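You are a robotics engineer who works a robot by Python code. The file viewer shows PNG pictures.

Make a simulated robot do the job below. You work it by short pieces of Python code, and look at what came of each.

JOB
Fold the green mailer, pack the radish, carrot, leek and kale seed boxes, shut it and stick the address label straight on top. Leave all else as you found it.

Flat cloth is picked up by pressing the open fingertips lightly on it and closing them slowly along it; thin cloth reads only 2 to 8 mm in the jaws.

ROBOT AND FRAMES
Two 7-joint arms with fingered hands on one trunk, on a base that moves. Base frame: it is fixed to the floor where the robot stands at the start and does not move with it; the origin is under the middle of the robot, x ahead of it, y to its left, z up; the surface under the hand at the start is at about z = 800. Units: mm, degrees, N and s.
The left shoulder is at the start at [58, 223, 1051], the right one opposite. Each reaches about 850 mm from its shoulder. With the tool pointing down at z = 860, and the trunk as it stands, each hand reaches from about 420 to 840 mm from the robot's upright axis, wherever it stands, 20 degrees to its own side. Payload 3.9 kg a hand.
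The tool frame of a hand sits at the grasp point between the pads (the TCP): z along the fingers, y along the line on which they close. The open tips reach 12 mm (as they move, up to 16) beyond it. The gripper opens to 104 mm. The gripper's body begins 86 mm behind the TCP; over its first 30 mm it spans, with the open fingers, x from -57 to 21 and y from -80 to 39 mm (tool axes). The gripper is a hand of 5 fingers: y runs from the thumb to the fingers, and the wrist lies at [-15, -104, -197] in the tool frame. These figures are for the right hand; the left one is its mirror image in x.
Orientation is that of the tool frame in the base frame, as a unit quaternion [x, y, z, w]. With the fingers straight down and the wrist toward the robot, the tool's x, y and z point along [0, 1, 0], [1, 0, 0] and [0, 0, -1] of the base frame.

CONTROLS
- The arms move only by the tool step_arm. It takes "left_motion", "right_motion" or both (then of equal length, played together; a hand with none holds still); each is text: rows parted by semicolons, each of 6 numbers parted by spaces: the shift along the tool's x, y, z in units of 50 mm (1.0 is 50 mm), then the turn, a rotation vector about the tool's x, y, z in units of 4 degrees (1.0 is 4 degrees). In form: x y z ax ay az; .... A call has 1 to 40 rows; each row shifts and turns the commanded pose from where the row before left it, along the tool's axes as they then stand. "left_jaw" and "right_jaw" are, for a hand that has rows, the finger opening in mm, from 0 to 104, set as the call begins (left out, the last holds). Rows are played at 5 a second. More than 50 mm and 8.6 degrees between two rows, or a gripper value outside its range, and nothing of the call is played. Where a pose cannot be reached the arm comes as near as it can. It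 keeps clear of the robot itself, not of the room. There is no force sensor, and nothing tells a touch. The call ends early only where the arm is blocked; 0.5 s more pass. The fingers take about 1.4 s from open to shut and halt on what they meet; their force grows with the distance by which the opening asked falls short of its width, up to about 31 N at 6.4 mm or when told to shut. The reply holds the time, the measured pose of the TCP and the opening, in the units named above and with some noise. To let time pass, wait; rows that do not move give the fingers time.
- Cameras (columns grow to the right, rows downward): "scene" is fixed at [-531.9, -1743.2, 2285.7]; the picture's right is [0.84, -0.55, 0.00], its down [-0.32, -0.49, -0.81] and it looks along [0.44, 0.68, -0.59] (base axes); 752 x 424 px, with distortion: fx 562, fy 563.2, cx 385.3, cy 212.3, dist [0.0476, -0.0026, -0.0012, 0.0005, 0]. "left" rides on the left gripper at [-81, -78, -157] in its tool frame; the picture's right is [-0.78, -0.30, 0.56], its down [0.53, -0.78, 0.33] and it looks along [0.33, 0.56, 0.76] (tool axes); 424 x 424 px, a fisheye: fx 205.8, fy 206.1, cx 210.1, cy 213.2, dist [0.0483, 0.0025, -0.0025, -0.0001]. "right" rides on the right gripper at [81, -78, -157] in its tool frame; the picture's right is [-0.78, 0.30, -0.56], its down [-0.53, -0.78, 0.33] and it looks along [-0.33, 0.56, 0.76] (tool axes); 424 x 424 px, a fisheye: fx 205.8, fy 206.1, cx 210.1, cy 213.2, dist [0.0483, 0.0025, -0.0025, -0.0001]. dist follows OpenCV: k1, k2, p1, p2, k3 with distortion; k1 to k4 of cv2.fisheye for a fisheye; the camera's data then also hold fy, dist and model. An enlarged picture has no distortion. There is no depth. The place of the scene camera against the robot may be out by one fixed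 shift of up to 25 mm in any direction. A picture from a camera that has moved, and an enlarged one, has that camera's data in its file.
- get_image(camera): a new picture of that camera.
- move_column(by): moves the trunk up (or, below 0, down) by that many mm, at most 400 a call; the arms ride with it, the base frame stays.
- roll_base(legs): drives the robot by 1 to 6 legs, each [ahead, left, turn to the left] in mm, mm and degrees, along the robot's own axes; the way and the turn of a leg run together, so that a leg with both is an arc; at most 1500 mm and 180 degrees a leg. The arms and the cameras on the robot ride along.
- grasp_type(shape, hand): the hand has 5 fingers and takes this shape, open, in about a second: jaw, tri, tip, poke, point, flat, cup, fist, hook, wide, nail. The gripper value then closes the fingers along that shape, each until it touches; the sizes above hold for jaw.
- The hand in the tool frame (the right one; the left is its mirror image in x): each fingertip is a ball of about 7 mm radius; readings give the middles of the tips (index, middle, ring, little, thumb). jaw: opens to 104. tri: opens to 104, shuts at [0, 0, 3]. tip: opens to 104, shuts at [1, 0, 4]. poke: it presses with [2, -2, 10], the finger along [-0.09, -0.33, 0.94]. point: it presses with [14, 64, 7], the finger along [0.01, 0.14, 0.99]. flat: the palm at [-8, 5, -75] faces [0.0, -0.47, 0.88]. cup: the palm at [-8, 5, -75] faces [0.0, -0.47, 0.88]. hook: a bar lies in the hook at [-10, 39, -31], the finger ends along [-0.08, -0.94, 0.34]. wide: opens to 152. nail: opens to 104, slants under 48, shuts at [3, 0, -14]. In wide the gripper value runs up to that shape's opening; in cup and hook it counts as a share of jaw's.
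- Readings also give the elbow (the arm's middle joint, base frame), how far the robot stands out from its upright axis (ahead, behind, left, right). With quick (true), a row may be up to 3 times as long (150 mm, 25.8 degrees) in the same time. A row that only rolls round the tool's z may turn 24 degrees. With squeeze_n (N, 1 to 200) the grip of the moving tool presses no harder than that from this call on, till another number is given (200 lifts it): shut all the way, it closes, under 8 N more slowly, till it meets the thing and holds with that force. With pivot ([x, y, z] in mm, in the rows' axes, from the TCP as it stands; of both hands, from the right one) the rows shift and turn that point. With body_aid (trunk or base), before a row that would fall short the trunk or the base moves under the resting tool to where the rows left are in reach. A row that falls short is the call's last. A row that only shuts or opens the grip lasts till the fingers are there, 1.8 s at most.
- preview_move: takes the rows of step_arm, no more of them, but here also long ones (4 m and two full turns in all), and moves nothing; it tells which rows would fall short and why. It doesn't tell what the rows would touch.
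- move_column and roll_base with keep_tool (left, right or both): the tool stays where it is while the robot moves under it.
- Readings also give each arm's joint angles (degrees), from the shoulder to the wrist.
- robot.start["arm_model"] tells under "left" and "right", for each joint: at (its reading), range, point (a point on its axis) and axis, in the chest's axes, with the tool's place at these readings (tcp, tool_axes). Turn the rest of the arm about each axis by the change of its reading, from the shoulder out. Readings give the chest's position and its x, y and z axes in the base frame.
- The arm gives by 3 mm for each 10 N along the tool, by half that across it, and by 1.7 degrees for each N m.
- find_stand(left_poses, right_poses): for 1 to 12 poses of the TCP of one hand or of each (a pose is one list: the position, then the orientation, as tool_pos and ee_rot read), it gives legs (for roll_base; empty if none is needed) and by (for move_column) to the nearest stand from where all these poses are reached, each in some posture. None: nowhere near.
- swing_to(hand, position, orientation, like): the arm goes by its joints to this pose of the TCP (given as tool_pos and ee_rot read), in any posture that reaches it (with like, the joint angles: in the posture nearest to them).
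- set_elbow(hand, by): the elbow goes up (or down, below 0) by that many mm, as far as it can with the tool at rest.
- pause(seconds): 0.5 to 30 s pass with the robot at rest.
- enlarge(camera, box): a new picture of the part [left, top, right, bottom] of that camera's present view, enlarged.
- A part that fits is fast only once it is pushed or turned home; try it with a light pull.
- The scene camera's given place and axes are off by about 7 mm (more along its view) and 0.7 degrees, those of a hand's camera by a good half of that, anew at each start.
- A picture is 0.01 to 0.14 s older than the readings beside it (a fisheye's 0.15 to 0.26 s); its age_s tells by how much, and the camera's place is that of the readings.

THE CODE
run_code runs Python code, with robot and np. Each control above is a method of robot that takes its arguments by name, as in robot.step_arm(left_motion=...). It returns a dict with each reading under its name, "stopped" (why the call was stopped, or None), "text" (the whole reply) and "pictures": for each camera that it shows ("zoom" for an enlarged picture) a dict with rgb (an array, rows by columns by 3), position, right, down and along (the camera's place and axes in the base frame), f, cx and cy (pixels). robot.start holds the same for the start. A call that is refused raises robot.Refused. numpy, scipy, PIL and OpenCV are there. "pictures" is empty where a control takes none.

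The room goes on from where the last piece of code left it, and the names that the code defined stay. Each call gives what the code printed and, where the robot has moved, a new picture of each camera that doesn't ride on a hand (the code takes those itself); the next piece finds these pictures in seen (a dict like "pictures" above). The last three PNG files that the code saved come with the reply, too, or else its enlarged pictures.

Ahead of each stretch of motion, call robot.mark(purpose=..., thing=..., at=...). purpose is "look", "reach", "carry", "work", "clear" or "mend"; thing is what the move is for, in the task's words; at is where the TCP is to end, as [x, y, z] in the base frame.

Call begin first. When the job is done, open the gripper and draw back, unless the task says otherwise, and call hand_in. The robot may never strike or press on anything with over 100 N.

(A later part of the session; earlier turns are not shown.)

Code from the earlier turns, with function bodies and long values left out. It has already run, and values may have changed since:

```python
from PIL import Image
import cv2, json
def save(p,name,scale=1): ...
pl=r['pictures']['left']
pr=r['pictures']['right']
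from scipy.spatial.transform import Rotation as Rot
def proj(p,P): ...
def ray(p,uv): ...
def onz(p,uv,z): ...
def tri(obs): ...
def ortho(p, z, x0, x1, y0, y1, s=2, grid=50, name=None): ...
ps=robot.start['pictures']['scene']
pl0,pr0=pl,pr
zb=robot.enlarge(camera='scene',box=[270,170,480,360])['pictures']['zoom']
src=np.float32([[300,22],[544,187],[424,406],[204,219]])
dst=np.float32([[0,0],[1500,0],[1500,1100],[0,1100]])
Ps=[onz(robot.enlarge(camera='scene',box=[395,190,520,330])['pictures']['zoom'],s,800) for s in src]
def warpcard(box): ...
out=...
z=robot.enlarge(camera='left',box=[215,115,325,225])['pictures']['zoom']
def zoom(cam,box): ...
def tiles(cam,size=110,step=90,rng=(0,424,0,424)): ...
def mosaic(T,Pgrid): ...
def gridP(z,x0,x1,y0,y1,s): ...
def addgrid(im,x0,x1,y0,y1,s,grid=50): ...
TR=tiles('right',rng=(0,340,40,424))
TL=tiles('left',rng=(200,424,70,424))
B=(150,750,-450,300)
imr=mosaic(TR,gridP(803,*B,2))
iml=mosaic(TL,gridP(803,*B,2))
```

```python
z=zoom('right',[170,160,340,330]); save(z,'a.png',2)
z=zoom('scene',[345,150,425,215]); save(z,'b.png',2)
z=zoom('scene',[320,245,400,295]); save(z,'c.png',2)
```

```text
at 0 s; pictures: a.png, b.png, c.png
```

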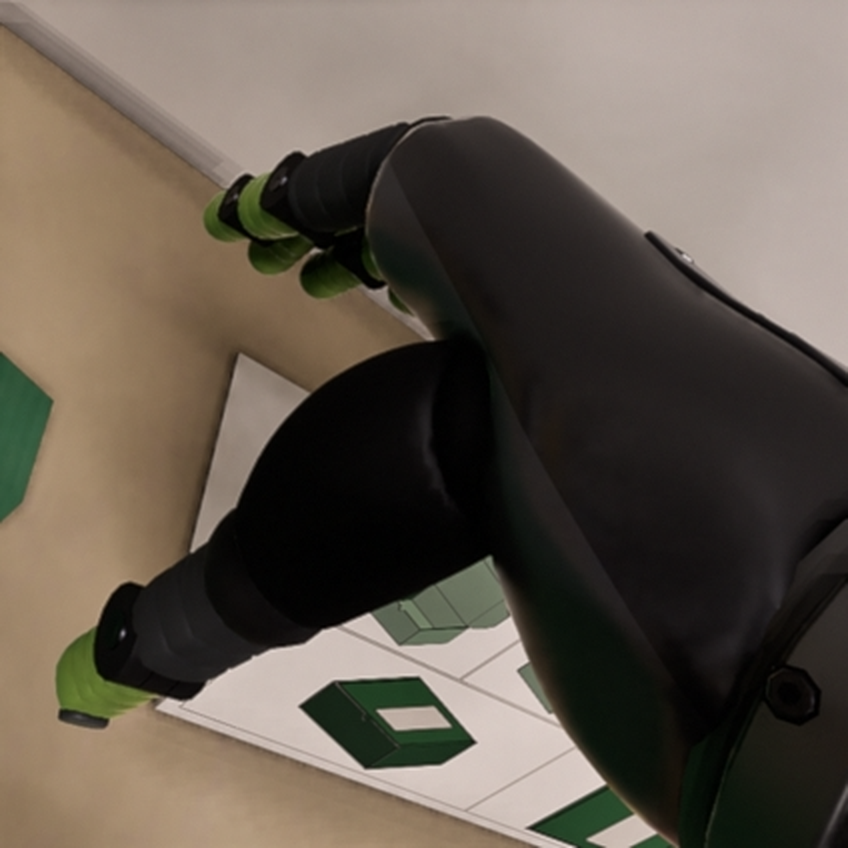

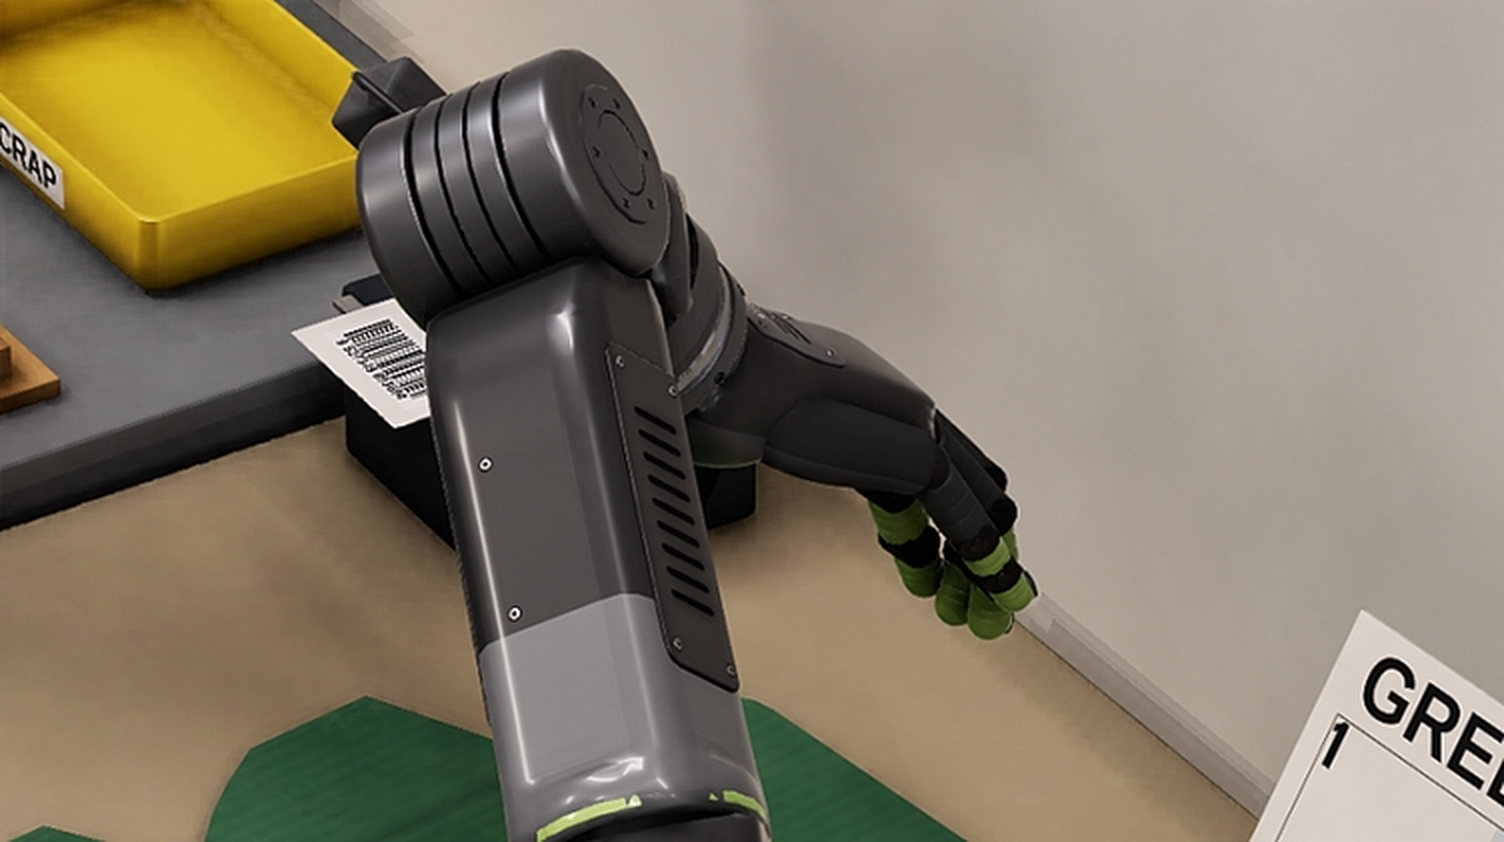

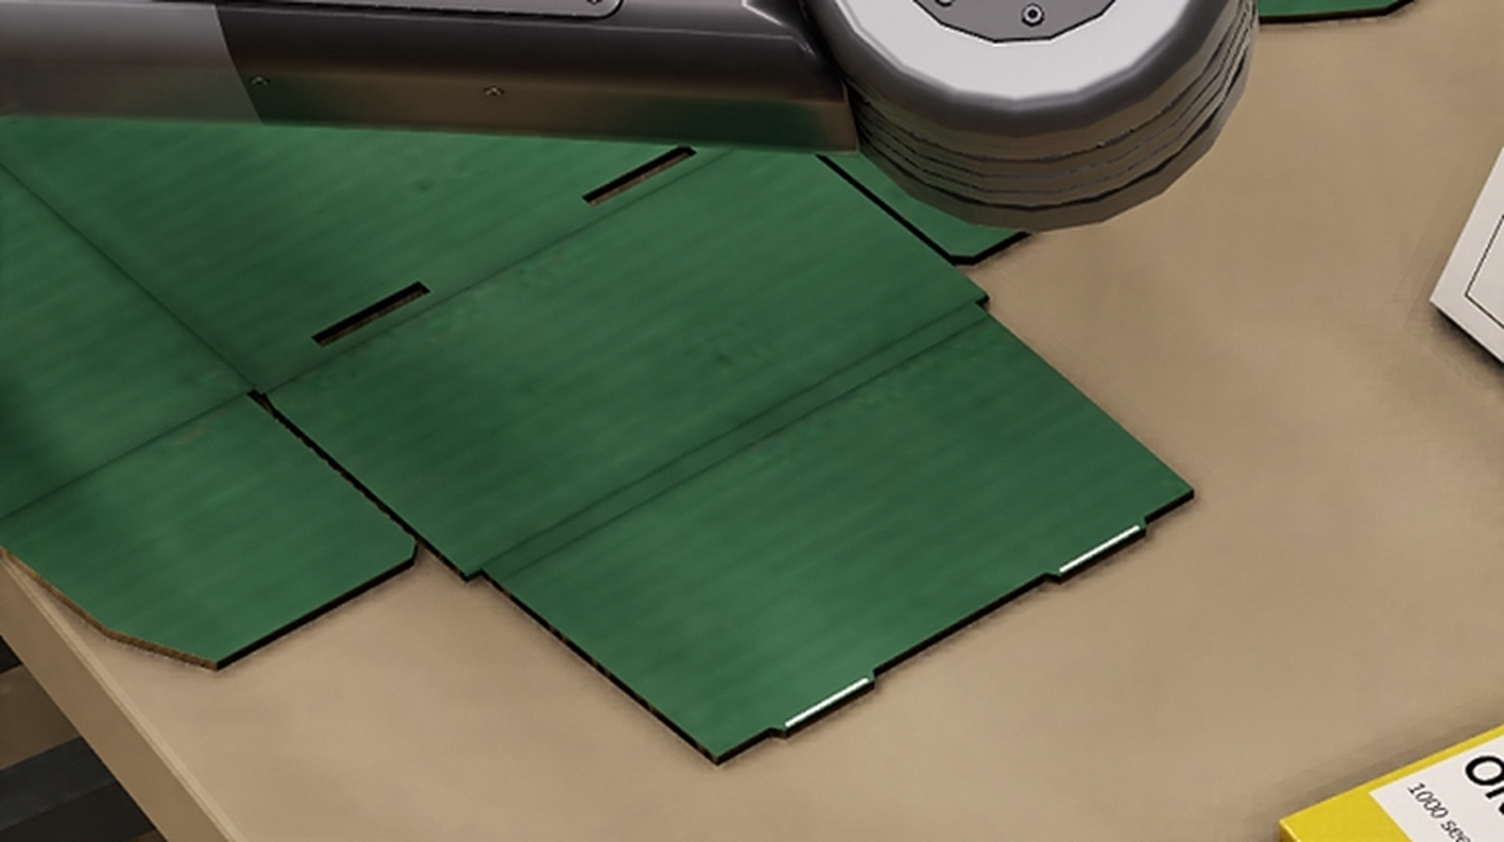

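```python
for n,uv in dict(post_plate1=(93,362),plate2=(86,333),plate3=(46,380),ladder1=(101,298),ladder2=(58,310),tableleg=(402,424),tableleg2=(292,314),base_r=(325,365),cab=(210,190)).items():
    print(n,onz(ps,uv,0).round())
AM=robot.start['arm_model']
def fk(hand,q,chest):
    m=AM[hand]; R=np.eye(3); t=np.zeros(3); pts=[];axs=[]
    for i in range(7):
        a=np.array(m['axis'][i]); a=a/np.linalg.norm(a); p=np.array(m['point'][i])
        pts.append(R@p+t); axs.append(R@a)
        Ri=Rot.from_rotvec(a*np.radians(q[i]-m['at'][i])).as_matrix()
        t=t+R@(p-Ri@p); R=R@Ri
    cp,cR=chest
    P=cp+cR@(R@np.array(m['tcp'])+t); RR=cR@R@np.array(m['tool_axes']).T
    return P,RR,np.array([cp+cR@p for p in pts]),np.array([cR@a for a in axs])
def chest_of(r): return np.array(r['chest position']),np.array(r['chest axes']).T
S=robot.start
for h in ['left','right']:
    P,RR,pts,_=fk(h,S[h+'_joint angles'],chest_of(S)); print(P,RR.round(3),pts.round(),sep='\n')
print(robot.preview_move(left_motion='0 0 3.6 0 0 0',right_motion='0 0 3.6 0 0 0')['text'])
```

```text
post_plate1 [-734.  633.    0.]
plate2 [-727.  857.    0.]
plate3 [-940.  642.    0.]
ladder1 [-609. 1091.    0.]
ladder2 [-822. 1121.    0.]
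tableleg [ 363. -512.    0.]
tableleg2 [238. 382.   0.]
base_r [226. -27.   0.]
cab [ 274. 1835.    0.]
[ 485.18592259  298.42846821 1052.56849376]
[[-0.001  1.     0.001]
 [ 1.     0.001 -0.   ]
 [-0.     0.001 -1.   ]]
[[  59.  154. 1050.]
 [  59.  224. 1050.]
 [ 119.  300. 1035.]
 [ 272.  471. 1015.]
 [ 317.  429. 1092.]
 [ 381.  313. 1250.]
 [ 414.  313. 1206.]]
[ 522.00938134 -184.40593488 1021.52779646]
[[-0.     1.     0.001]
 [ 1.     0.    -0.001]
 [-0.001  0.001 -1.   ]]
[[  59. -153. 1050.]
 [  59. -222. 1050.]
 [ 132. -287. 1046.]
 [ 315. -427. 1047.]
 [ 360. -360. 1104.]
 [ 417. -199. 1219.]
 [ 450. -199. 1175.]]
every row is in reach
left fingertips at the last pose, as now bent (base frame): [[543.0, 291.0, 869.0], [544.0, 308.0, 868.0], [545.0, 325.0, 872.0], [542.0, 340.0, 891.0], [426.0, 297.0, 870.0]]
right fingertips at the last pose, as now bent (base frame): [[580.0, -179.0, 838.0], [581.0, -196.0, 837.0], [581.0, -213.0, 841.0], [579.0, -228.0, 860.0], [463.0, -185.0, 839.0]]
at 0 s; pictures: scene
```

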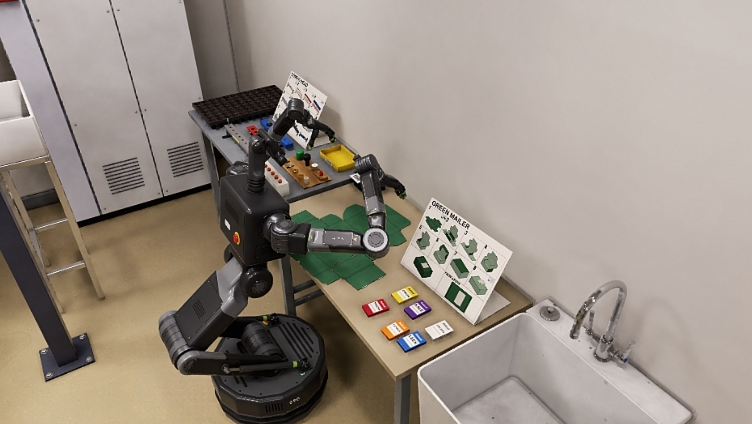

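```python
from scipy.optimize import least_squares
R0=np.array([[0,1,0],[1,0,0],[0,0,-1.]]).T
def Rz(a): return Rot.from_euler('z',a,degrees=True).as_matrix()
def Ry(a): return Rot.from_euler('y',a,degrees=True).as_matrix()
def Rx(a): return Rot.from_euler('x',a,degrees=True).as_matrix()
def ori(yaw=0,pitch=0,roll=0):
    # yaw about base z (0: thumb toward robot), pitch>0: fingers point forward (away from the wrist), roll>0: fingers point to the left
    return Rz(yaw)@Ry(-pitch)@Rx(roll)@R0
def ik(hand,P,R,chest,q0,w=0.02):
    lo,hi=np.array(AM[hand]['range']).T
    q0=np.clip(q0,lo+0.01,hi-0.01)
    def f(q):
        p,r,_,_=fk(hand,q,chest)
        return np.r_[p-P,np.degrees(Rot.from_matrix(r@R.T).as_rotvec())*3,w*(q-q0)]
    s=least_squares(f,q0,bounds=(lo,hi),max_nfev=60)
    return s.x,np.linalg.norm(s.fun[:3]),np.linalg.norm(s.fun[3:6])/3
BO=np.array([309.7,-85.7,800.]); BA=6.2
def W(u,v,z): return BO+Rz(BA)@np.array([u,v,z],float)
def chest_at(D,lat=0,up=0,head=None):
    cp,cR=chest_of(S); h=BA if head is None else head
    b=W(-D,lat,0); b[2]=0
    return b+Rz(h)@cp+np.array([0,0,up]),Rz(h)@cR
tests={'right':[((255,-125,0),(-10,-15)),((75+130,-130,130),(0,0)),((75,-130,190),(0,15)),((-10,-130,175),(0,25))],
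'left':[((0,30,10),(-30,0)),((0,30,10),(-60,0)),((-20,30,10),(-45,15))]}
for D in [400,450,500]:
  for up in [0,120]:
    c=chest_at(D,0,up); print('D',D,'up',up)
    for h in tests:
        q=np.array(S[h+'_joint angles'])
        for p,o in tests[h]:
            q,e,a=ik(h,W(*p),ori(BA+o[0],o[1]),c,q); print('  ',h,p,o,q.round(),round(e,1),round(a,1),fk(h,q,c)[2][3].round())
```

```text
D 400 up 0
   right (255, -125, 0) (-10, -15) [  84.   19.  -66.   65. -129.   86. -130.] 0.0 0.0 [ 308. -400.  973.]
   right (205, -130, 130) (0, 0) [  89.   31.  -61.   95. -129.   93. -127.] 0.0 0.0 [ 296. -466. 1008.]
   right (75, -130, 190) (0, 15) [  91.   39.  -56.  132. -132.  108. -108.] 0.0 0.0 [ 276. -509. 1020.]
   right (-10, -130, 175) (0, 25) [ 105.   37.  -70.  144. -124.  115.  -88.] 21.1 8.7 [ 282. -498. 1083.]
   left (0, 30, 10) (-30, 0) [ 59.  28. -59. 132.  37. -97.  49.] 0.0 0.0 [164. 263. 867.]
   left (0, 30, 10) (-60, 0) [ 59.  33. -54. 127.  58. -81.  16.] 0.0 0.0 [151. 290. 877.]
   left (-20, 30, 10) (-45, 15) [ 43.  37. -50. 141.  32. -75.  31.] 0.0 0.0 [ 86. 301. 832.]
D 400 up 120
   right (255, -125, 0) (-10, -15) [  74.   16.  -69.   57. -134.   72. -130.] 0.0 0.0 [ 293. -386. 1041.]
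   right (205, -130, 130) (0, 0) [  77.   33.  -66.   96. -139.   82. -124.] 0.0 0.0 [ 277. -476. 1069.]
   right (75, -130, 190) (0, 15) [  73.   43.  -65.  136. -152.   98. -106.] 0.0 0.0 [ 245. -528. 1065.]
   right (-10, -130, 175) (0, 25) [  89.   34.  -94.  144. -157.  115.  -80.] 30.8 9.3 [ 289. -479. 1118.]
   left (0, 30, 10) (-30, 0) [ 45.  31. -66. 124.  21. -79.  45.] 0.0 0.0 [103. 272. 939.]
   left (0, 30, 10) (-60, 0) [ 51.  37. -67. 119.  46. -63.  12.] 0.0 0.0 [113. 302. 972.]
   left (-20, 30, 10) (-45, 15) [ 30.  40. -58. 129.  16. -54.  28.] 0.0 0.0 [ 26. 307. 929.]
D 450 up 0
   right (255, -125, 0) (-10, -15) [  88.   10.  -66.   42. -128.   79. -141.] 0.0 0.0 [ 268. -351.  994.]
   right (205, -130, 130) (0, 0) [  91.   26.  -62.   81. -130.   87. -134.] 0.0 0.0 [ 257. -445. 1016.]
   right (75, -130, 190) (0, 15) [  90.   38.  -58.  122. -135.  102. -115.] 0.0 0.0 [ 230. -508. 1017.]
   right (-10, -130, 175) (0, 25) [  88.   40.  -60.  144. -143.  112. -102.] 3.9 1.4 [ 223. -518. 1007.]
   left (0, 30, 10) (-30, 0) [ 61.  27. -57. 123.  39. -91.  42.] 0.0 0.0 [122. 255. 874.]
   left (0, 30, 10) (-60, 0) [ 62.  31. -52. 116.  60. -79.   8.] 0.0 0.0 [114. 273. 882.]
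   left (-20, 30, 10) (-45, 15) [ 46.  35. -47. 132.  37. -72.  24.] 0.0 0.0 [ 51. 286. 834.]
D 450 up 120
   right (255, -125, 0) (-10, -15) [  80.    4.  -67.   28. -130.   64. -144.] 0.0 0.0 [ 255. -320. 1067.]
   right (205, -130, 130) (0, 0) [  79.   28.  -66.   83. -138.   77. -130.] 0.0 0.0 [ 241. -453. 1074.]
   right (75, -130, 190) (0, 15) [  73.   41.  -64.  126. -152.   92. -111.] 0.0 0.0 [ 201. -524. 1064.]
   right (-10, -130, 175) (0, 25) [  94.   45. -100.  144. -164.   97.  -81.] 5.9 1.2 [ 211. -538. 1141.]
   left (0, 30, 10) (-30, 0) [ 48.  29. -63. 115.  25. -75.  40.] 0.0 0.0 [ 71. 259. 946.]
   left (0, 30, 10) (-60, 0) [ 53.  33. -63. 109.  51. -62.   4.] 0.0 0.0 [ 80. 281. 972.]
   left (-20, 30, 10) (-45, 15) [ 33.  36. -53. 121.  25. -53.  20.] 0.0 0.0 [ -4. 286. 924.]
D 500 up 0
   right (255, -125, 0) (-10, -15) [  94.   -5.  -60.    7. -130.   65. -156.] 8.3 3.4 [ 213. -274. 1032.]
   right (205, -130, 130) (0, 0) [  92.   19.  -59.   65. -133.   83. -143.] 0.0 0.0 [ 217. -411. 1020.]
   right (75, -130, 190) (0, 15) [  88.   34.  -55.  112. -139.   97. -122.] 0.0 0.0 [ 188. -494. 1003.]
   right (-10, -130, 175) (0, 25) [  82.   40.  -56.  137. -149.  105. -111.] 0.0 0.0 [ 168. -523.  981.]
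   left (0, 30, 10) (-30, 0) [ 64.  26. -55. 113.  41. -87.  36.] 0.0 0.0 [ 84. 242. 882.]
   left (0, 30, 10) (-60, 0) [ 64.  27. -51. 105.  62. -78.   0.] 0.0 0.0 [ 80. 253. 888.]
   left (-20, 30, 10) (-45, 15) [ 49.  32. -45. 122.  41. -69.  18.] 0.0 0.0 [ 20. 268. 837.]
D 500 up 120
   right (255, -125, 0) (-10, -15) [  83.   -5.  -55.    7. -138.   52. -154.] 17.0 6.1 [ 203. -276. 1089.]
   right (205, -130, 130) (0, 0) [  78.   19.  -56.   66. -143.   75. -142.] 0.0 0.0 [ 200. -411. 1063.]
   right (75, -130, 190) (0, 15) [  67.   34.  -53.  115. -156.   90. -123.] 0.0 0.0 [ 155. -498. 1030.]
   right (-10, -130, 175) (0, 25) [  93.   46.  -97.  136. -164.   88.  -85.] 0.0 0.0 [ 156. -551. 1139.]
   left (0, 30, 10) (-30, 0) [ 52.  26. -61. 105.  30. -71.  34.] 0.0 0.0 [ 41. 241. 954.]
   left (0, 30, 10) (-60, 0) [ 56.  29. -60.  98.  56. -62.  -5.] 0.0 0.0 [ 49. 255. 972.]
   left (-20, 30, 10) (-45, 15) [ 37.  32. -50. 112.  32. -52.  12.] 0.0 0.0 [-30. 263. 921.]
at 0 s; pictures: none, as the robot has not moved
```

```python
from scipy.spatial.transform import Slerp
from scipy.interpolate import PchipInterpolator
VIEWS=[]
VIEWS.append(dict(cam='right',T=TR,full=pr0,pose=(np.array(S['right_tool_pos']),Rot.from_quat(S['right_ee_rot']).as_matrix())))
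VIEWS.append(dict(cam='left',T=TL,full=pl0,pose=(np.array(S['left_tool_pos']),Rot.from_quat(S['left_ee_rot']).as_matrix())))
def meas(n=6):
    rs=[robot.get_image(camera='left') for i in range(n)]
    return rs
rs=meas(5)
print(rs[0].keys()); 
for r in rs: print(r.get('left_tool_pos'),r.get('left_ee_rot'),r['pictures']['left']['position'],r['pictures']['left']['along'],r.get('clock'))
r=robot.preview_move(left_motion='1 0 0 0 0 22.5; 1 0 0 0 0 0'); print(r.keys()); print(r['text'])
robot.mark(purpose='reach',thing='green mailer',at=[392,-263,1020])
r=robot.roll_base(legs=[[-155,-128,6.2]]); print(r['text'])
```

```text
dict_keys(['stopped', 'text', 'taken', 'pictures'])
None None [ 407.2  215.9 1208. ] [ 0.5553  0.3343 -0.7615] None
None None [ 407.2  215.9 1208. ] [ 0.5553  0.3343 -0.7615] None
None None [ 407.2  215.9 1208. ] [ 0.5553  0.3343 -0.7615] None
None None [ 407.2  215.9 1208. ] [ 0.5553  0.3343 -0.7615] None
None None [ 407.2  215.9 1208. ] [ 0.5553  0.3343 -0.7615] None
dict_keys(['stopped', 'text', 'every row is in reach', 'left fingertips at the last pose, as now bent (base frame)', 'pictures'])
every row is in reach
left fingertips at the last pose, as now bent (base frame): [[529.0, 289.0, 1049.0], [546.0, 288.0, 1048.0], [563.0, 287.0, 1052.0], [578.0, 290.0, 1071.0], [535.0, 406.0, 1050.0]]
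clock: 2.0
left_tool_pos: [305.5, 209.9, 1051.3]
left_ee_rot: [0.669, 0.743, -0.001, 0.0]
left_grip_width: 103.6
left_shape: jaw
left_fingertips: [[-6.4, 57.9, 3.0], [11.5, 59.2, 4.5], [27.7, 60.4, -0.6], [43.0, 56.6, -18.7], [-0.3, -58.7, 3.0]]
left_joint angles: [85.3, 50.6, -28.3, 111.4, 66.2, -115.3, 38.4]
left_elbow: [72.1, 358.1, 1015.0]
right_tool_pos: [393.6, -267.2, 1020.8]
right_ee_rot: [0.669, 0.743, 0.0, 0.0]
right_grip_width: 103.6
right_shape: jaw
right_fingertips: [[6.1, 57.3, 3.0], [-10.9, 58.8, 3.9], [-27.9, 58.8, -0.4], [-43.3, 56.8, -18.7], [0.5, -59.0, 2.1]]
right_joint angles: [96.1, 41.4, -52.5, 109.5, -115.8, 106.1, -125.6]
right_elbow: [211.7, -529.2, 1048.1]
trunk travel left (down, up): [-175.0, 216.0]
robot x, y, heading: [-145.6, -140.7, 6.1]
stands out: [598.0, 424.0, 551.0, 506.0]
chest position: [-126.2, -134.8, 1056.8]
chest axes: [[0.9803, 0.1044, -0.1679], [-0.1059, 0.9944, 0.0001], [0.167, 0.0177, 0.9858]]
at 2 s; pictures: scene
```

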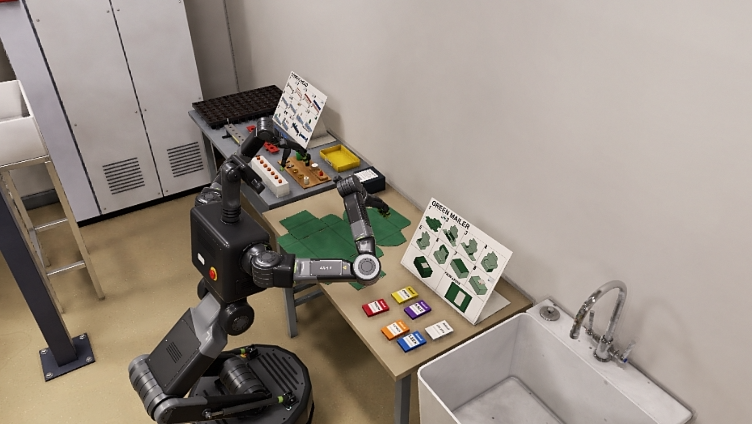

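```python
def pose_of(r,h): return np.array(r[h+'_tool_pos']),Rot.from_quat(r[h+'_ee_rot']).as_matrix()
robot.mark(purpose='reach',thing='green mailer lid',at=[394,-267,1020])
r=robot.grasp_type(shape='nail',hand='right'); LAST=r; print(r['right_fingertips'],r['right_tool_pos'],r['left_tool_pos'],r['right_grip_width'])
TR1=tiles('right',rng=(0,424,40,424)); TL1=tiles('left',rng=(150,424,40,424))
VIEWS.append(dict(cam='right',T=TR1,pose=pose_of(r,'right'))); VIEWS.append(dict(cam='left',T=TL1,pose=pose_of(r,'left')))
B=(100,750,-450,300); 
imr=mosaic(TR1,gridP(803,*B,2)); iml=mosaic(TL1,gridP(803,*B,2))
Image.fromarray(addgrid(imr,*B,2)).save('or.png'); Image.fromarray(addgrid(iml,*B,2)).save('ol.png')
z=zoom('right',[170,160,340,330]); save(z,'a.png',2)
```

```text
[[-0.3, 57.8, 1.7], [-9.2, -4.2, -45.8], [-25.8, -6.8, -53.1], [-35.6, -9.6, -56.1], [0.5, -59.0, 2.1]] [392.5, -264.9, 1020.5] [305.2, 209.7, 1051.5] 97.6
at 10 s; pictures: scene, or.png, ol.png, a.png
```

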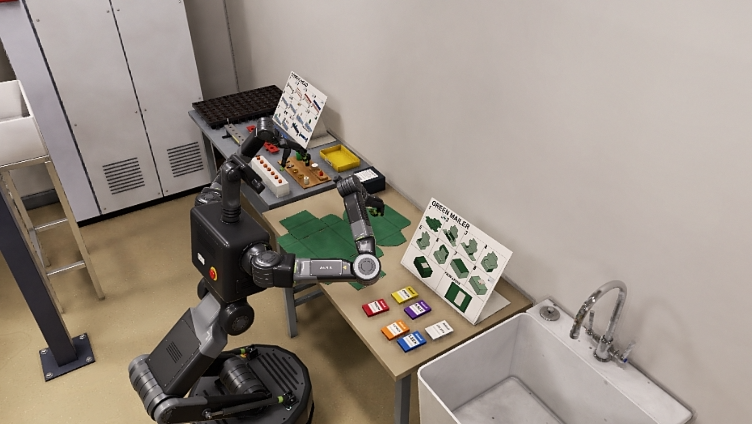

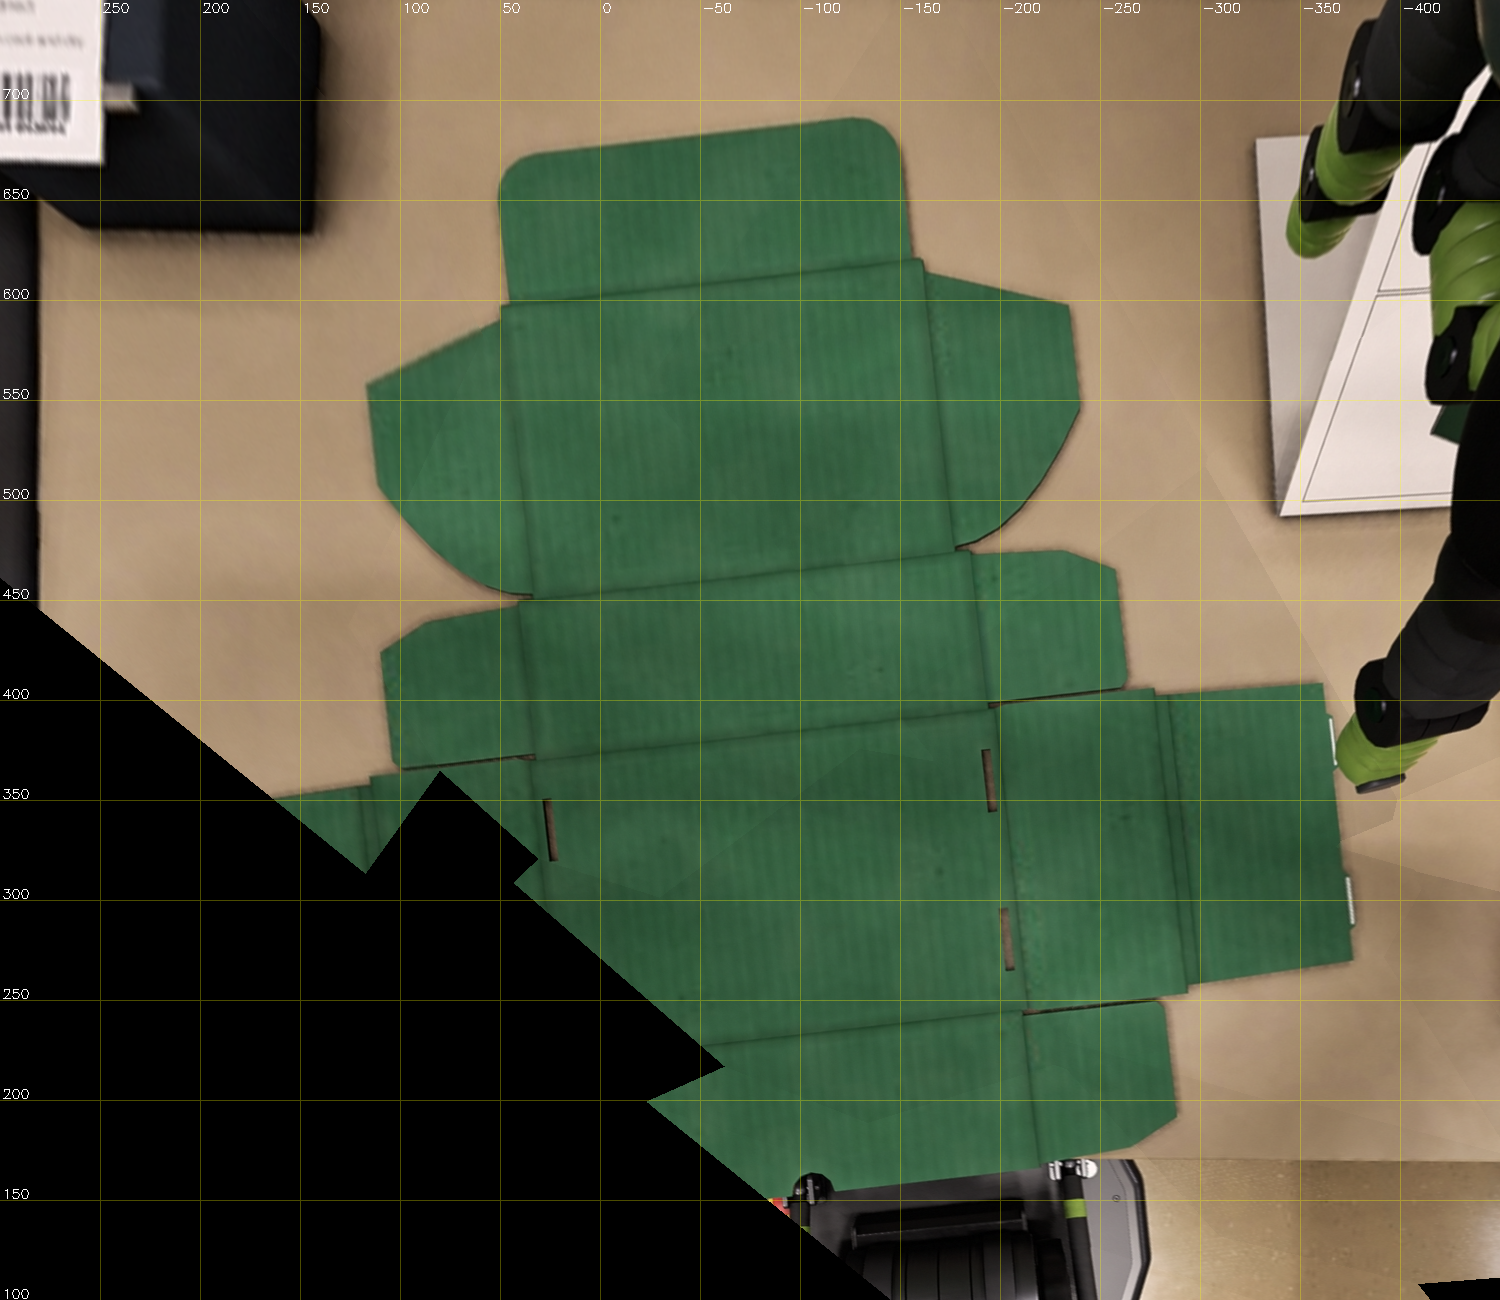

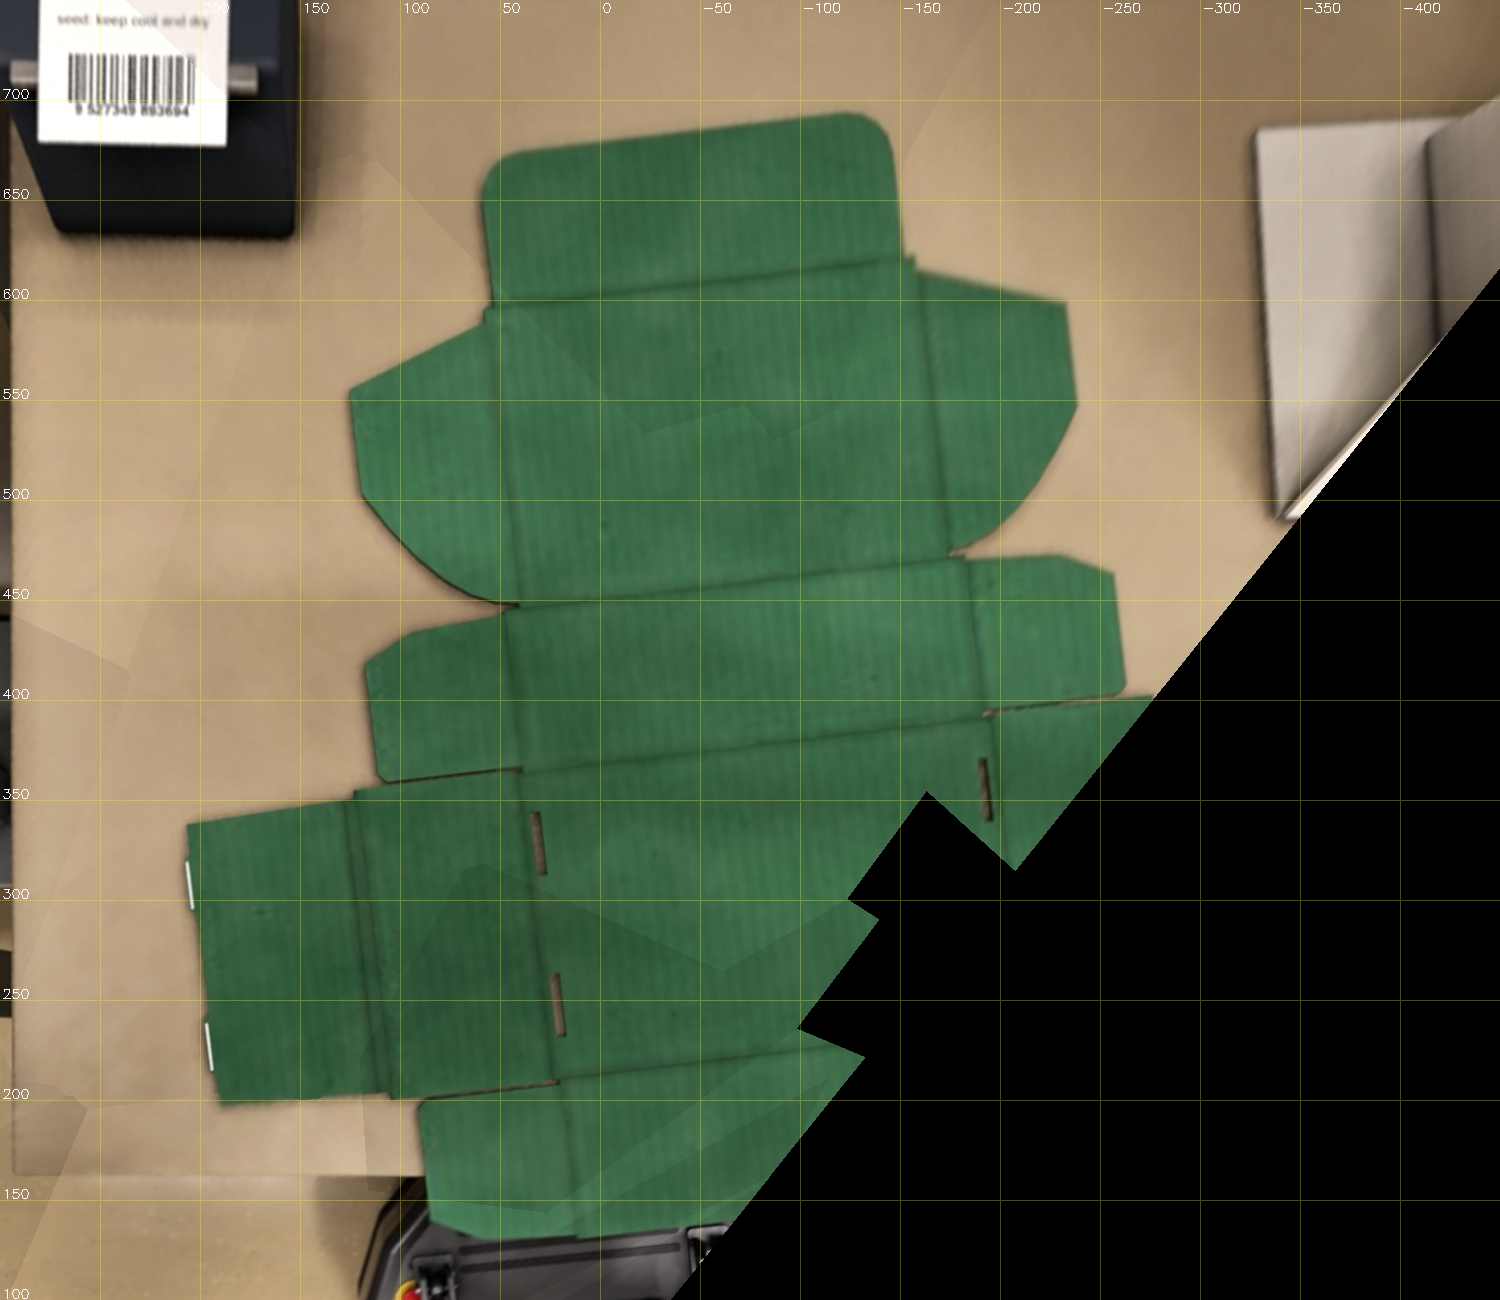

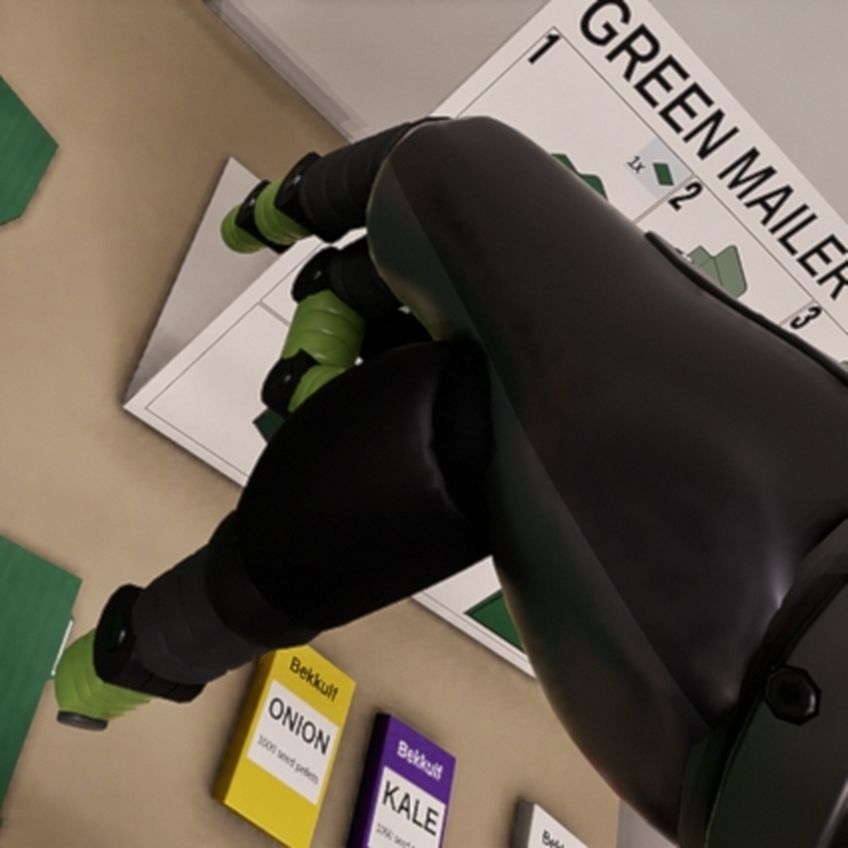

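```python
# half outline of the flat blank (u,v>=0), straight edges only
V0=dict(f0=(-154.2,14),f1=(-154.2,113),fe1=(-149,161),fe2=(-136,185),fe3=(-82,185),
 s0=(-72,203),s1=(-69.5,279),s2=(69.5,279),s3=(72,203),
 be3=(82,185),be2=(136,185),be1=(149,161),be0=(151.5,113),
 d1=(220,177.6),d2=(271,177.6),d3=(295,105.6),t0=(301.2,101),t1=(352,101),t2=(374.7,79),
 sl0=(24.5,107),sl1=(55.5,107),sl2=(55.5,111.5),sl3=(24.5,111.5))
PAR=dict(uf=154.2,ve=185,us0=72,us1=69.5,vs=279,vd=177.6,ud2=271,ud3=295,vt=101,ut=374.7,sa=24.5,sb=55.5,sv0=107,sv1=111.5)
def edges(p):
    E=[]  # (start,end,outward normal sign by order, margin)
    for s in (1,-1):
        L=[((-p['uf'],18),(-p['uf'],108)),((-133,p['ve']),(-85,p['ve'])),((-p['us0'],206),(-p['us1'],276)),
           ((-22,p['vs']),(22,p['vs'])),((-67,p['vs']),(-58,p['vs'])),((58,p['vs']),(67,p['vs'])),((p['us1'],276),(p['us0'],206)),((85,p['ve']),(133,p['ve'])),
           ((224,p['vd']),(267,p['vd'])),((p['ud2'],174),(p['ud3'],110)),((306,p['vt']),(348,p['vt'])),((p['ut'],75),(p['ut'],0))]
        for a,b in L:
            a=np.array([a[0],a[1]*s]);b=np.array([b[0],b[1]*s]); d=(b-a)/np.linalg.norm(b-a); n=np.array([-d[1],d[0]])*s
            E.append((a,b,n))
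    return E
def samples(p):
    P=[];N=[]
    for (a,b,n),(a0,b0,_) in zip(edges(p),edges(PAR0)):
        k=max(2,int(np.linalg.norm(b0-a0)/7))
        for t in np.linspace(0,1,k): P.append(a+(b-a)*t); N.append(n)
    return np.array(P),np.array(N)
PAR0=dict(PAR)
def toW(uv,pose):
    x,y,z,a=pose; return np.c_[uv,np.zeros(len(uv))]@Rz(a).T+np.array([x,y,z])
def green(rgb):
    f=rgb.astype(np.float32); return f[...,1]-f[...,0]
def find_edges(T,pose,p,rng=12):
    P,N=samples(p); ts=np.arange(-rng,rng,0.25)
    G=np.stack([toW(P+N*t,pose) for t in ts],1)
    im=mosaic(T,G); g=green(im); valid=(im.sum(-1)>0).all(1)
    out=[]
    for i in range(len(P)):
        if not valid[i]: continue
        gi=cv2.GaussianBlur(g[i][None],(0,0),2)[0]
        ins=np.median(gi[:8])
        if ins<20: continue
        th=ins*0.5 if True else 0
        k=np.argmax(gi<th)
        if k<6 or k>len(ts)-12: continue
        # outside: tan table (g<0) or dark side (g~0)
        if not (im[i,-6:,0].mean()>90): continue
        lo=gi[k:k+10].min(); th=(ins+lo)/2; k=np.argmax(gi<th)
        t=ts[k-1]+0.25*(gi[k-1]-th)/(gi[k-1]-gi[k])
        out.append((i,toW((P[i]+N[i]*t)[None],pose)[0]))
    return out
pose0=[309.7,-85.7,803,6.2]
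SC_T=[zoom('scene',[l,t,l+125,t+70]) for l in (255,320) for t in (185,225)]
OBS=[]
for vw in VIEWS:
    o=find_edges(vw['T'],pose0,PAR); c=vw['T'][0]
    Rc=np.array([c['right'],c['down'],c['along']]).T
    d=np.array([(X-c['position']) for i,X in o]); d=d/np.linalg.norm(d,axis=1)[:,None]
    OBS.append(dict(cam=vw['cam'],idx=np.array([i for i,X in o]),d=d@Rc,pos=c['position'],Rc=Rc)); print(vw['cam'],len(o))
keys=list(PAR0)
def unpack(x):
    pose=x[:4]; p=dict(zip(keys,x[4:4+len(keys)])); k=4+len(keys)
    m={'right':x[k:k+6],'left':x[k+6:k+12]}; k+=12
    return pose,p,m,x[k:].reshape(-1,6)
def resid(x):
    pose,p,m,nz=unpack(x); P,N=samples(p); PW=toW(P,pose); NW=np.c_[N,np.zeros(len(N))]@Rz(pose[3]).T
    R=[]
    for o,n in zip(OBS,nz):
        mm=m[o['cam']]; pos=o['pos']+o['Rc']@mm[:3]+n[:3]
        Rc=Rot.from_rotvec(np.radians(n[3:])).as_matrix()@o['Rc']@Rot.from_rotvec(np.radians(mm[3:])).as_matrix()
        d=o['d']@Rc.T; X=pos+d*((pose[2]-pos[2])/d[:,2])[:,None]
        R.append(((X-PW[o['idx']])*NW[o['idx']]).sum(1)/0.6)
    R+=[(x[4:4+len(keys)]-np.array(list(PAR0.values())))/10,[(pose[2]-803)/8]]
    for h in m: R+=[m[h][:3]/2.5,m[h][3:]/0.3]
    R+=[(nz[:,:3]/0.8).ravel(),(nz[:,3:]/0.08).ravel()]
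    return np.concatenate(R)
x0=np.r_[pose0,list(PAR0.values()),np.zeros(12+6*len(OBS))]
sol=least_squares(resid,x0,loss='soft_l1'); pose,p,m,nz=unpack(sol.x)
print(pose,{k:round(v,1) for k,v in p.items()},m,nz.round(2),sep='\n'); print(np.std(sol.fun),np.median(abs(sol.fun)))
C=np.linalg.inv(sol.jac.T@sol.jac); print(np.sqrt(np.diag(C))[:4])
```

```text
right 104
left 74
right 114
left 97
[304.63612033 -85.09034801 800.6126228    6.85155477]
{'uf': np.float64(154.2), 've': np.float64(187.6), 'us0': np.float64(73.6), 'us1': np.float64(71.0), 'vs': np.float64(285.0), 'vd': np.float64(179.2), 'ud2': np.float64(276.6), 'ud3': np.float64(299.8), 'vt': np.float64(102.7), 'ut': np.float64(382.0), 'sa': np.float64(24.5), 'sb': np.float64(55.5), 'sv0': np.float64(107.0), 'sv1': np.float64(111.5)}
{'right': array([ 0.52048649,  0.69025833, -3.9939387 ,  0.32269454, -0.26669463,
       -0.22174737]), 'left': array([ 0.35527776, -2.01339923,  6.18281988, -0.07688071,  0.1959227 ,
       -0.12680526])}
[[-0.77 -0.51  1.37 -0.05  0.    0.03]
 [ 0.23 -0.48  0.41  0.   -0.01  0.03]
 [ 0.39  0.57 -0.68  0.06  0.   -0.01]
 [-0.01  0.43 -0.68 -0.02  0.02 -0.03]]
1.900817129834768 0.1941479302585694
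[3.0401854  2.0994953  4.00751311 0.21603972]
at 13 s; pictures: 107_zoom.png, 108_zoom.png, 109_zoom.png
```

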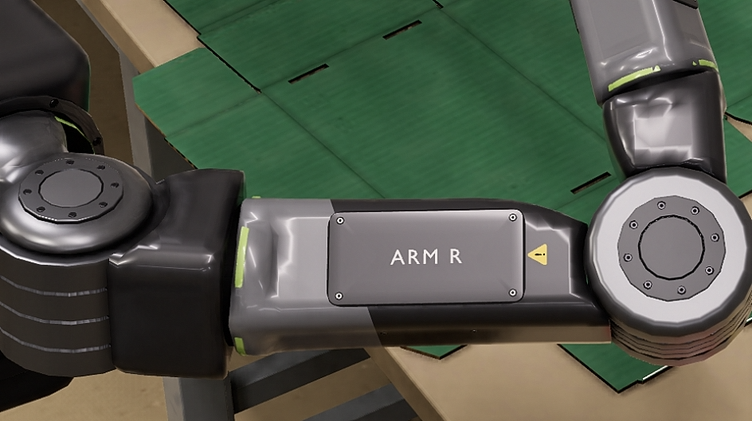

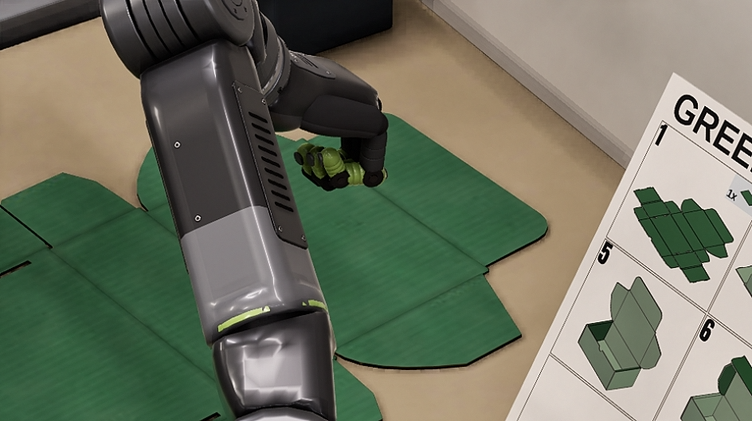

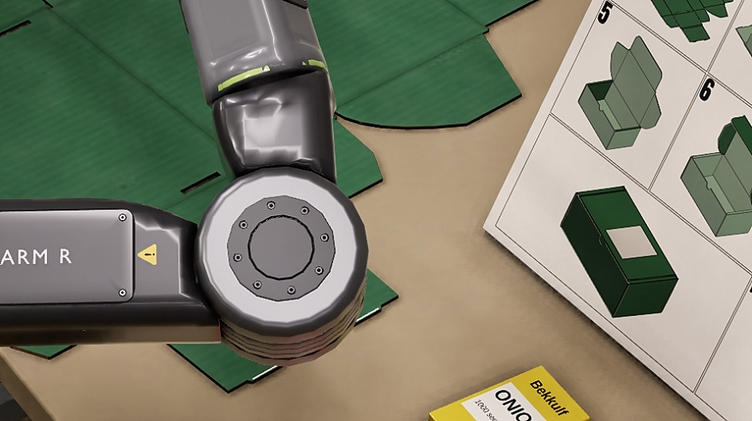

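```python
MOUNT=m; BO=np.array([305.5,-85.1,800.]); BA=6.8
CMD={h:pose_of(LAST,h) for h in ('left','right')}
CMD['right']=((np.array([392.5,-264.9,1020.5])+np.array([393.6,-267.2,1020.8]))/2,ori(6.1)); CMD['left']=(np.array([305.35,209.8,1051.4]),ori(6.1))
def Bp(P): return Rz(BA).T@(np.asarray(P,float)-BO)
def O(yaw=0,pitch=0,roll=0): return ori(BA+yaw,pitch,roll)
def spline(h,wps,n=None,v=150,w=35,start=None,ease=True):
    """smooth path from the commanded pose through wps [(P,R),...]; v mm/s, w deg/s"""
    K=[start or CMD[h]]+list(wps)
    Ps=np.array([k[0] for k in K],float); Rs=Rot.from_matrix(np.array([k[1] for k in K]))
    vs=v if np.ndim(v) else [v]*len(wps)
    dt=[max(np.linalg.norm(Ps[i+1]-Ps[i])/vs[i],np.degrees((Rs[i].inv()*Rs[i+1]).magnitude())/w,1e-3) for i in range(len(K)-1)]
    T=np.r_[0,np.cumsum(dt)]
    if n is None: n=max(1,int(np.ceil(T[-1]*5*(1.2 if ease else 1))))
    s=np.arange(1,n+1)/n
    if ease:
        a=1/6; vm=1/(1-a); s=np.where(s<a,vm*s*s/(2*a),np.where(s>1-a,1-vm*(1-s)**2/(2*a),vm*(s-a/2)))
    t=np.clip(s*T[-1],0,T[-1])
    P=PchipInterpolator(T,Ps)(t) if len(K)>2 else Ps[0]+np.outer(t/T[-1],Ps[1]-Ps[0])
    R=Slerp(T,Rs)(t).as_matrix()
    return list(zip(P,R))
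def rows(h,path,start=None):
    P,R=start or CMD[h]; out=[]
    for p,r in path:
        d=R.T@(p-P)/50; a=np.degrees(Rot.from_matrix(R.T@r).as_rotvec())/4
        out.append(' '.join('%.5f'%x for x in np.r_[d,a])); P,R=p,r
    return '; '.join(out)
def both(L,Rr,vl=150,vr=150,w=35):
    n=max(len(spline('left',L,v=vl,w=w)),len(spline('right',Rr,v=vr,w=w)))
    return spline('left',L,n,v=vl,w=w),spline('right',Rr,n,v=vr,w=w)
def pad(L,Rr):
    if L and Rr:
        n=max(len(L),len(Rr)); L=L+[L[-1]]*(n-len(L)); Rr=Rr+[Rr[-1]]*(n-len(Rr))
    return L,Rr
def prev(left=None,right=None):
    left,right=pad(left,right); kw={}
    if left: kw['left_motion']=rows('left',left)
    if right: kw['right_motion']=rows('right',right)
    t=robot.preview_move(**kw)['text']; print(len(left or right),'rows:',t.split('\nleft fingertips')[0].split('\nright fingertips')[0]); return t.startswith('every row is in reach')
def tips(r,h):
    P,R=pose_of(r,h); return np.array(r[h+'_fingertips'])@R.T+P
def report(r,hs=('left','right')):
    print('t',r['clock'],'stopped:',r['stopped'])
    for h in hs:
        P,R=pose_of(r,h); e=P-CMD[h][0]; ea=np.degrees(Rot.from_matrix(R@CMD[h][1].T).as_rotvec())
        t=tips(r,h)
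        print(h,'B',Bp(P).round(1),'err',(Rz(BA).T@e).round(1),ea.round(1),'w',r[h+'_grip_width'],'idx',Bp(t[0]).round(1),'thumb',Bp(t[4]).round(1),'q',np.round(r[h+'_joint angles']).astype(int),'elb',np.round(r[h+'_elbow']))
        print('    tips',r[h+'_fingertips'])
LOG=[]
def go(left=None,right=None,lj=None,rj=None,check=True,**kw):
    global LAST
    left,right=pad(left,right)
    if check and not prev(left,right): raise RuntimeError('not in reach')
    if left: kw['left_motion']=rows('left',left)
    if right: kw['right_motion']=rows('right',right)
    if lj is not None: kw['left_jaw']=lj
    if rj is not None: kw['right_jaw']=rj
    r=robot.step_arm(**kw); LAST=r
    if left: CMD['left']=left[-1]
    if right: CMD['right']=right[-1]
    LOG.append((dict(CMD),{k:v for k,v in r.items() if k!='pictures'}))
    report(r)
    if r['stopped']: print(r['text'])
    return r
def fix(p,cam):
    p=dict(p); mm=MOUNT[cam]; Rc=np.array([p['right'],p['down'],p['along']]).T
    p['position']=p['position']+Rc@mm[:3]; Rc=Rc@Rot.from_rotvec(np.radians(mm[3:])).as_matrix()
    p['right'],p['down'],p['along']=Rc.T; return p
Lh=[(W(-40,80,110),O(-25)),(W(-55,15,40),O(-35))]
Rh=[(W(200,-135,130),O(-8,-8)),(W(262,-128,45),O(-15,-15))]
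L,Rr=both(Lh,Rh)
prev(L,Rr)
prev(left=L+spline('left',[(W(-55,15,10),O(-35))],start=L[-1]))
prev(right=Rr+spline('right',[(W(275,-128,0),O(-15,-15))],start=Rr[-1]))
```

```text
15 rows: every row is in reach
17 rows: every row is in reach
17 rows: every row is in reach
at 15 s; pictures: scene
```

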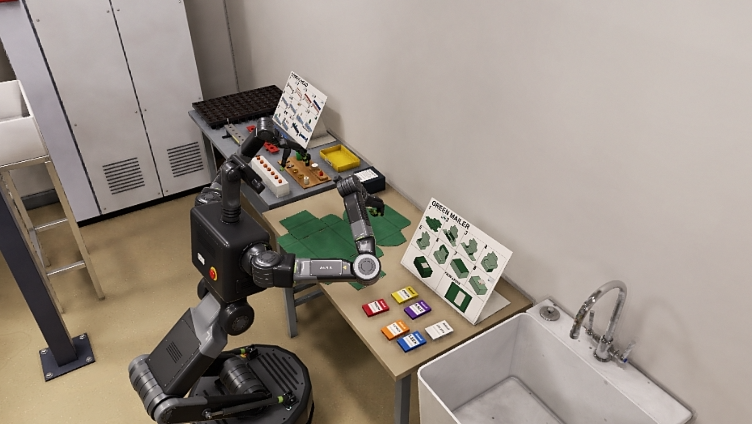

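```python
robot.mark(purpose='reach',thing='green mailer base and lid',at=list(W(262,-128,45)))
r=go(L,Rr,lj=70,rj=44)
z=zoom('right',[170,160,340,330]); save(z,'a.png',2)
pl=robot.get_image(camera='left')['pictures']['left']; save(pl,'l.png',2)
z=zoom('scene',[350,185,430,250]); save(z,'b.png',2)
```

```text
15 rows: every row is in reach
t 19.6 stopped: None
left B [-55.5  13.2  40.4] err [-0.5 -1.8  0.4] [ 0.   0.2 -0. ] w 71.0 idx [-24.3 -16.2  36. ] thumb [-91.4  37.8  37.5] q [ 78  32 -70 132  49 -89  56] elb [140. 271. 949.]
    tips [[-6.1, 42.5, 4.3], [11.5, 42.3, 3.7], [27.0, 43.2, 0.2], [42.2, 41.1, -11.6], [-0.4, -43.5, 3.0]]
right B [ 260.6 -129.2   46.7] err [-1.4 -1.2  1.7] [ 0.1 -0.1 -0.1] w 44.5 idx [ 292.2 -136.7   52.6] thumb [ 237.2 -121.9   68.2] q [  95    7  -69   36 -124   81 -139] elb [ 264. -339. 1032.]
    tips [[0.9, 29.8, -14.0], [-9.0, -3.7, -47.1], [-26.0, -6.4, -54.8], [-36.9, -8.9, -61.5], [1.0, -29.2, -14.5]]
at 20 s; pictures: scene, a.png, l.png, b.png
```

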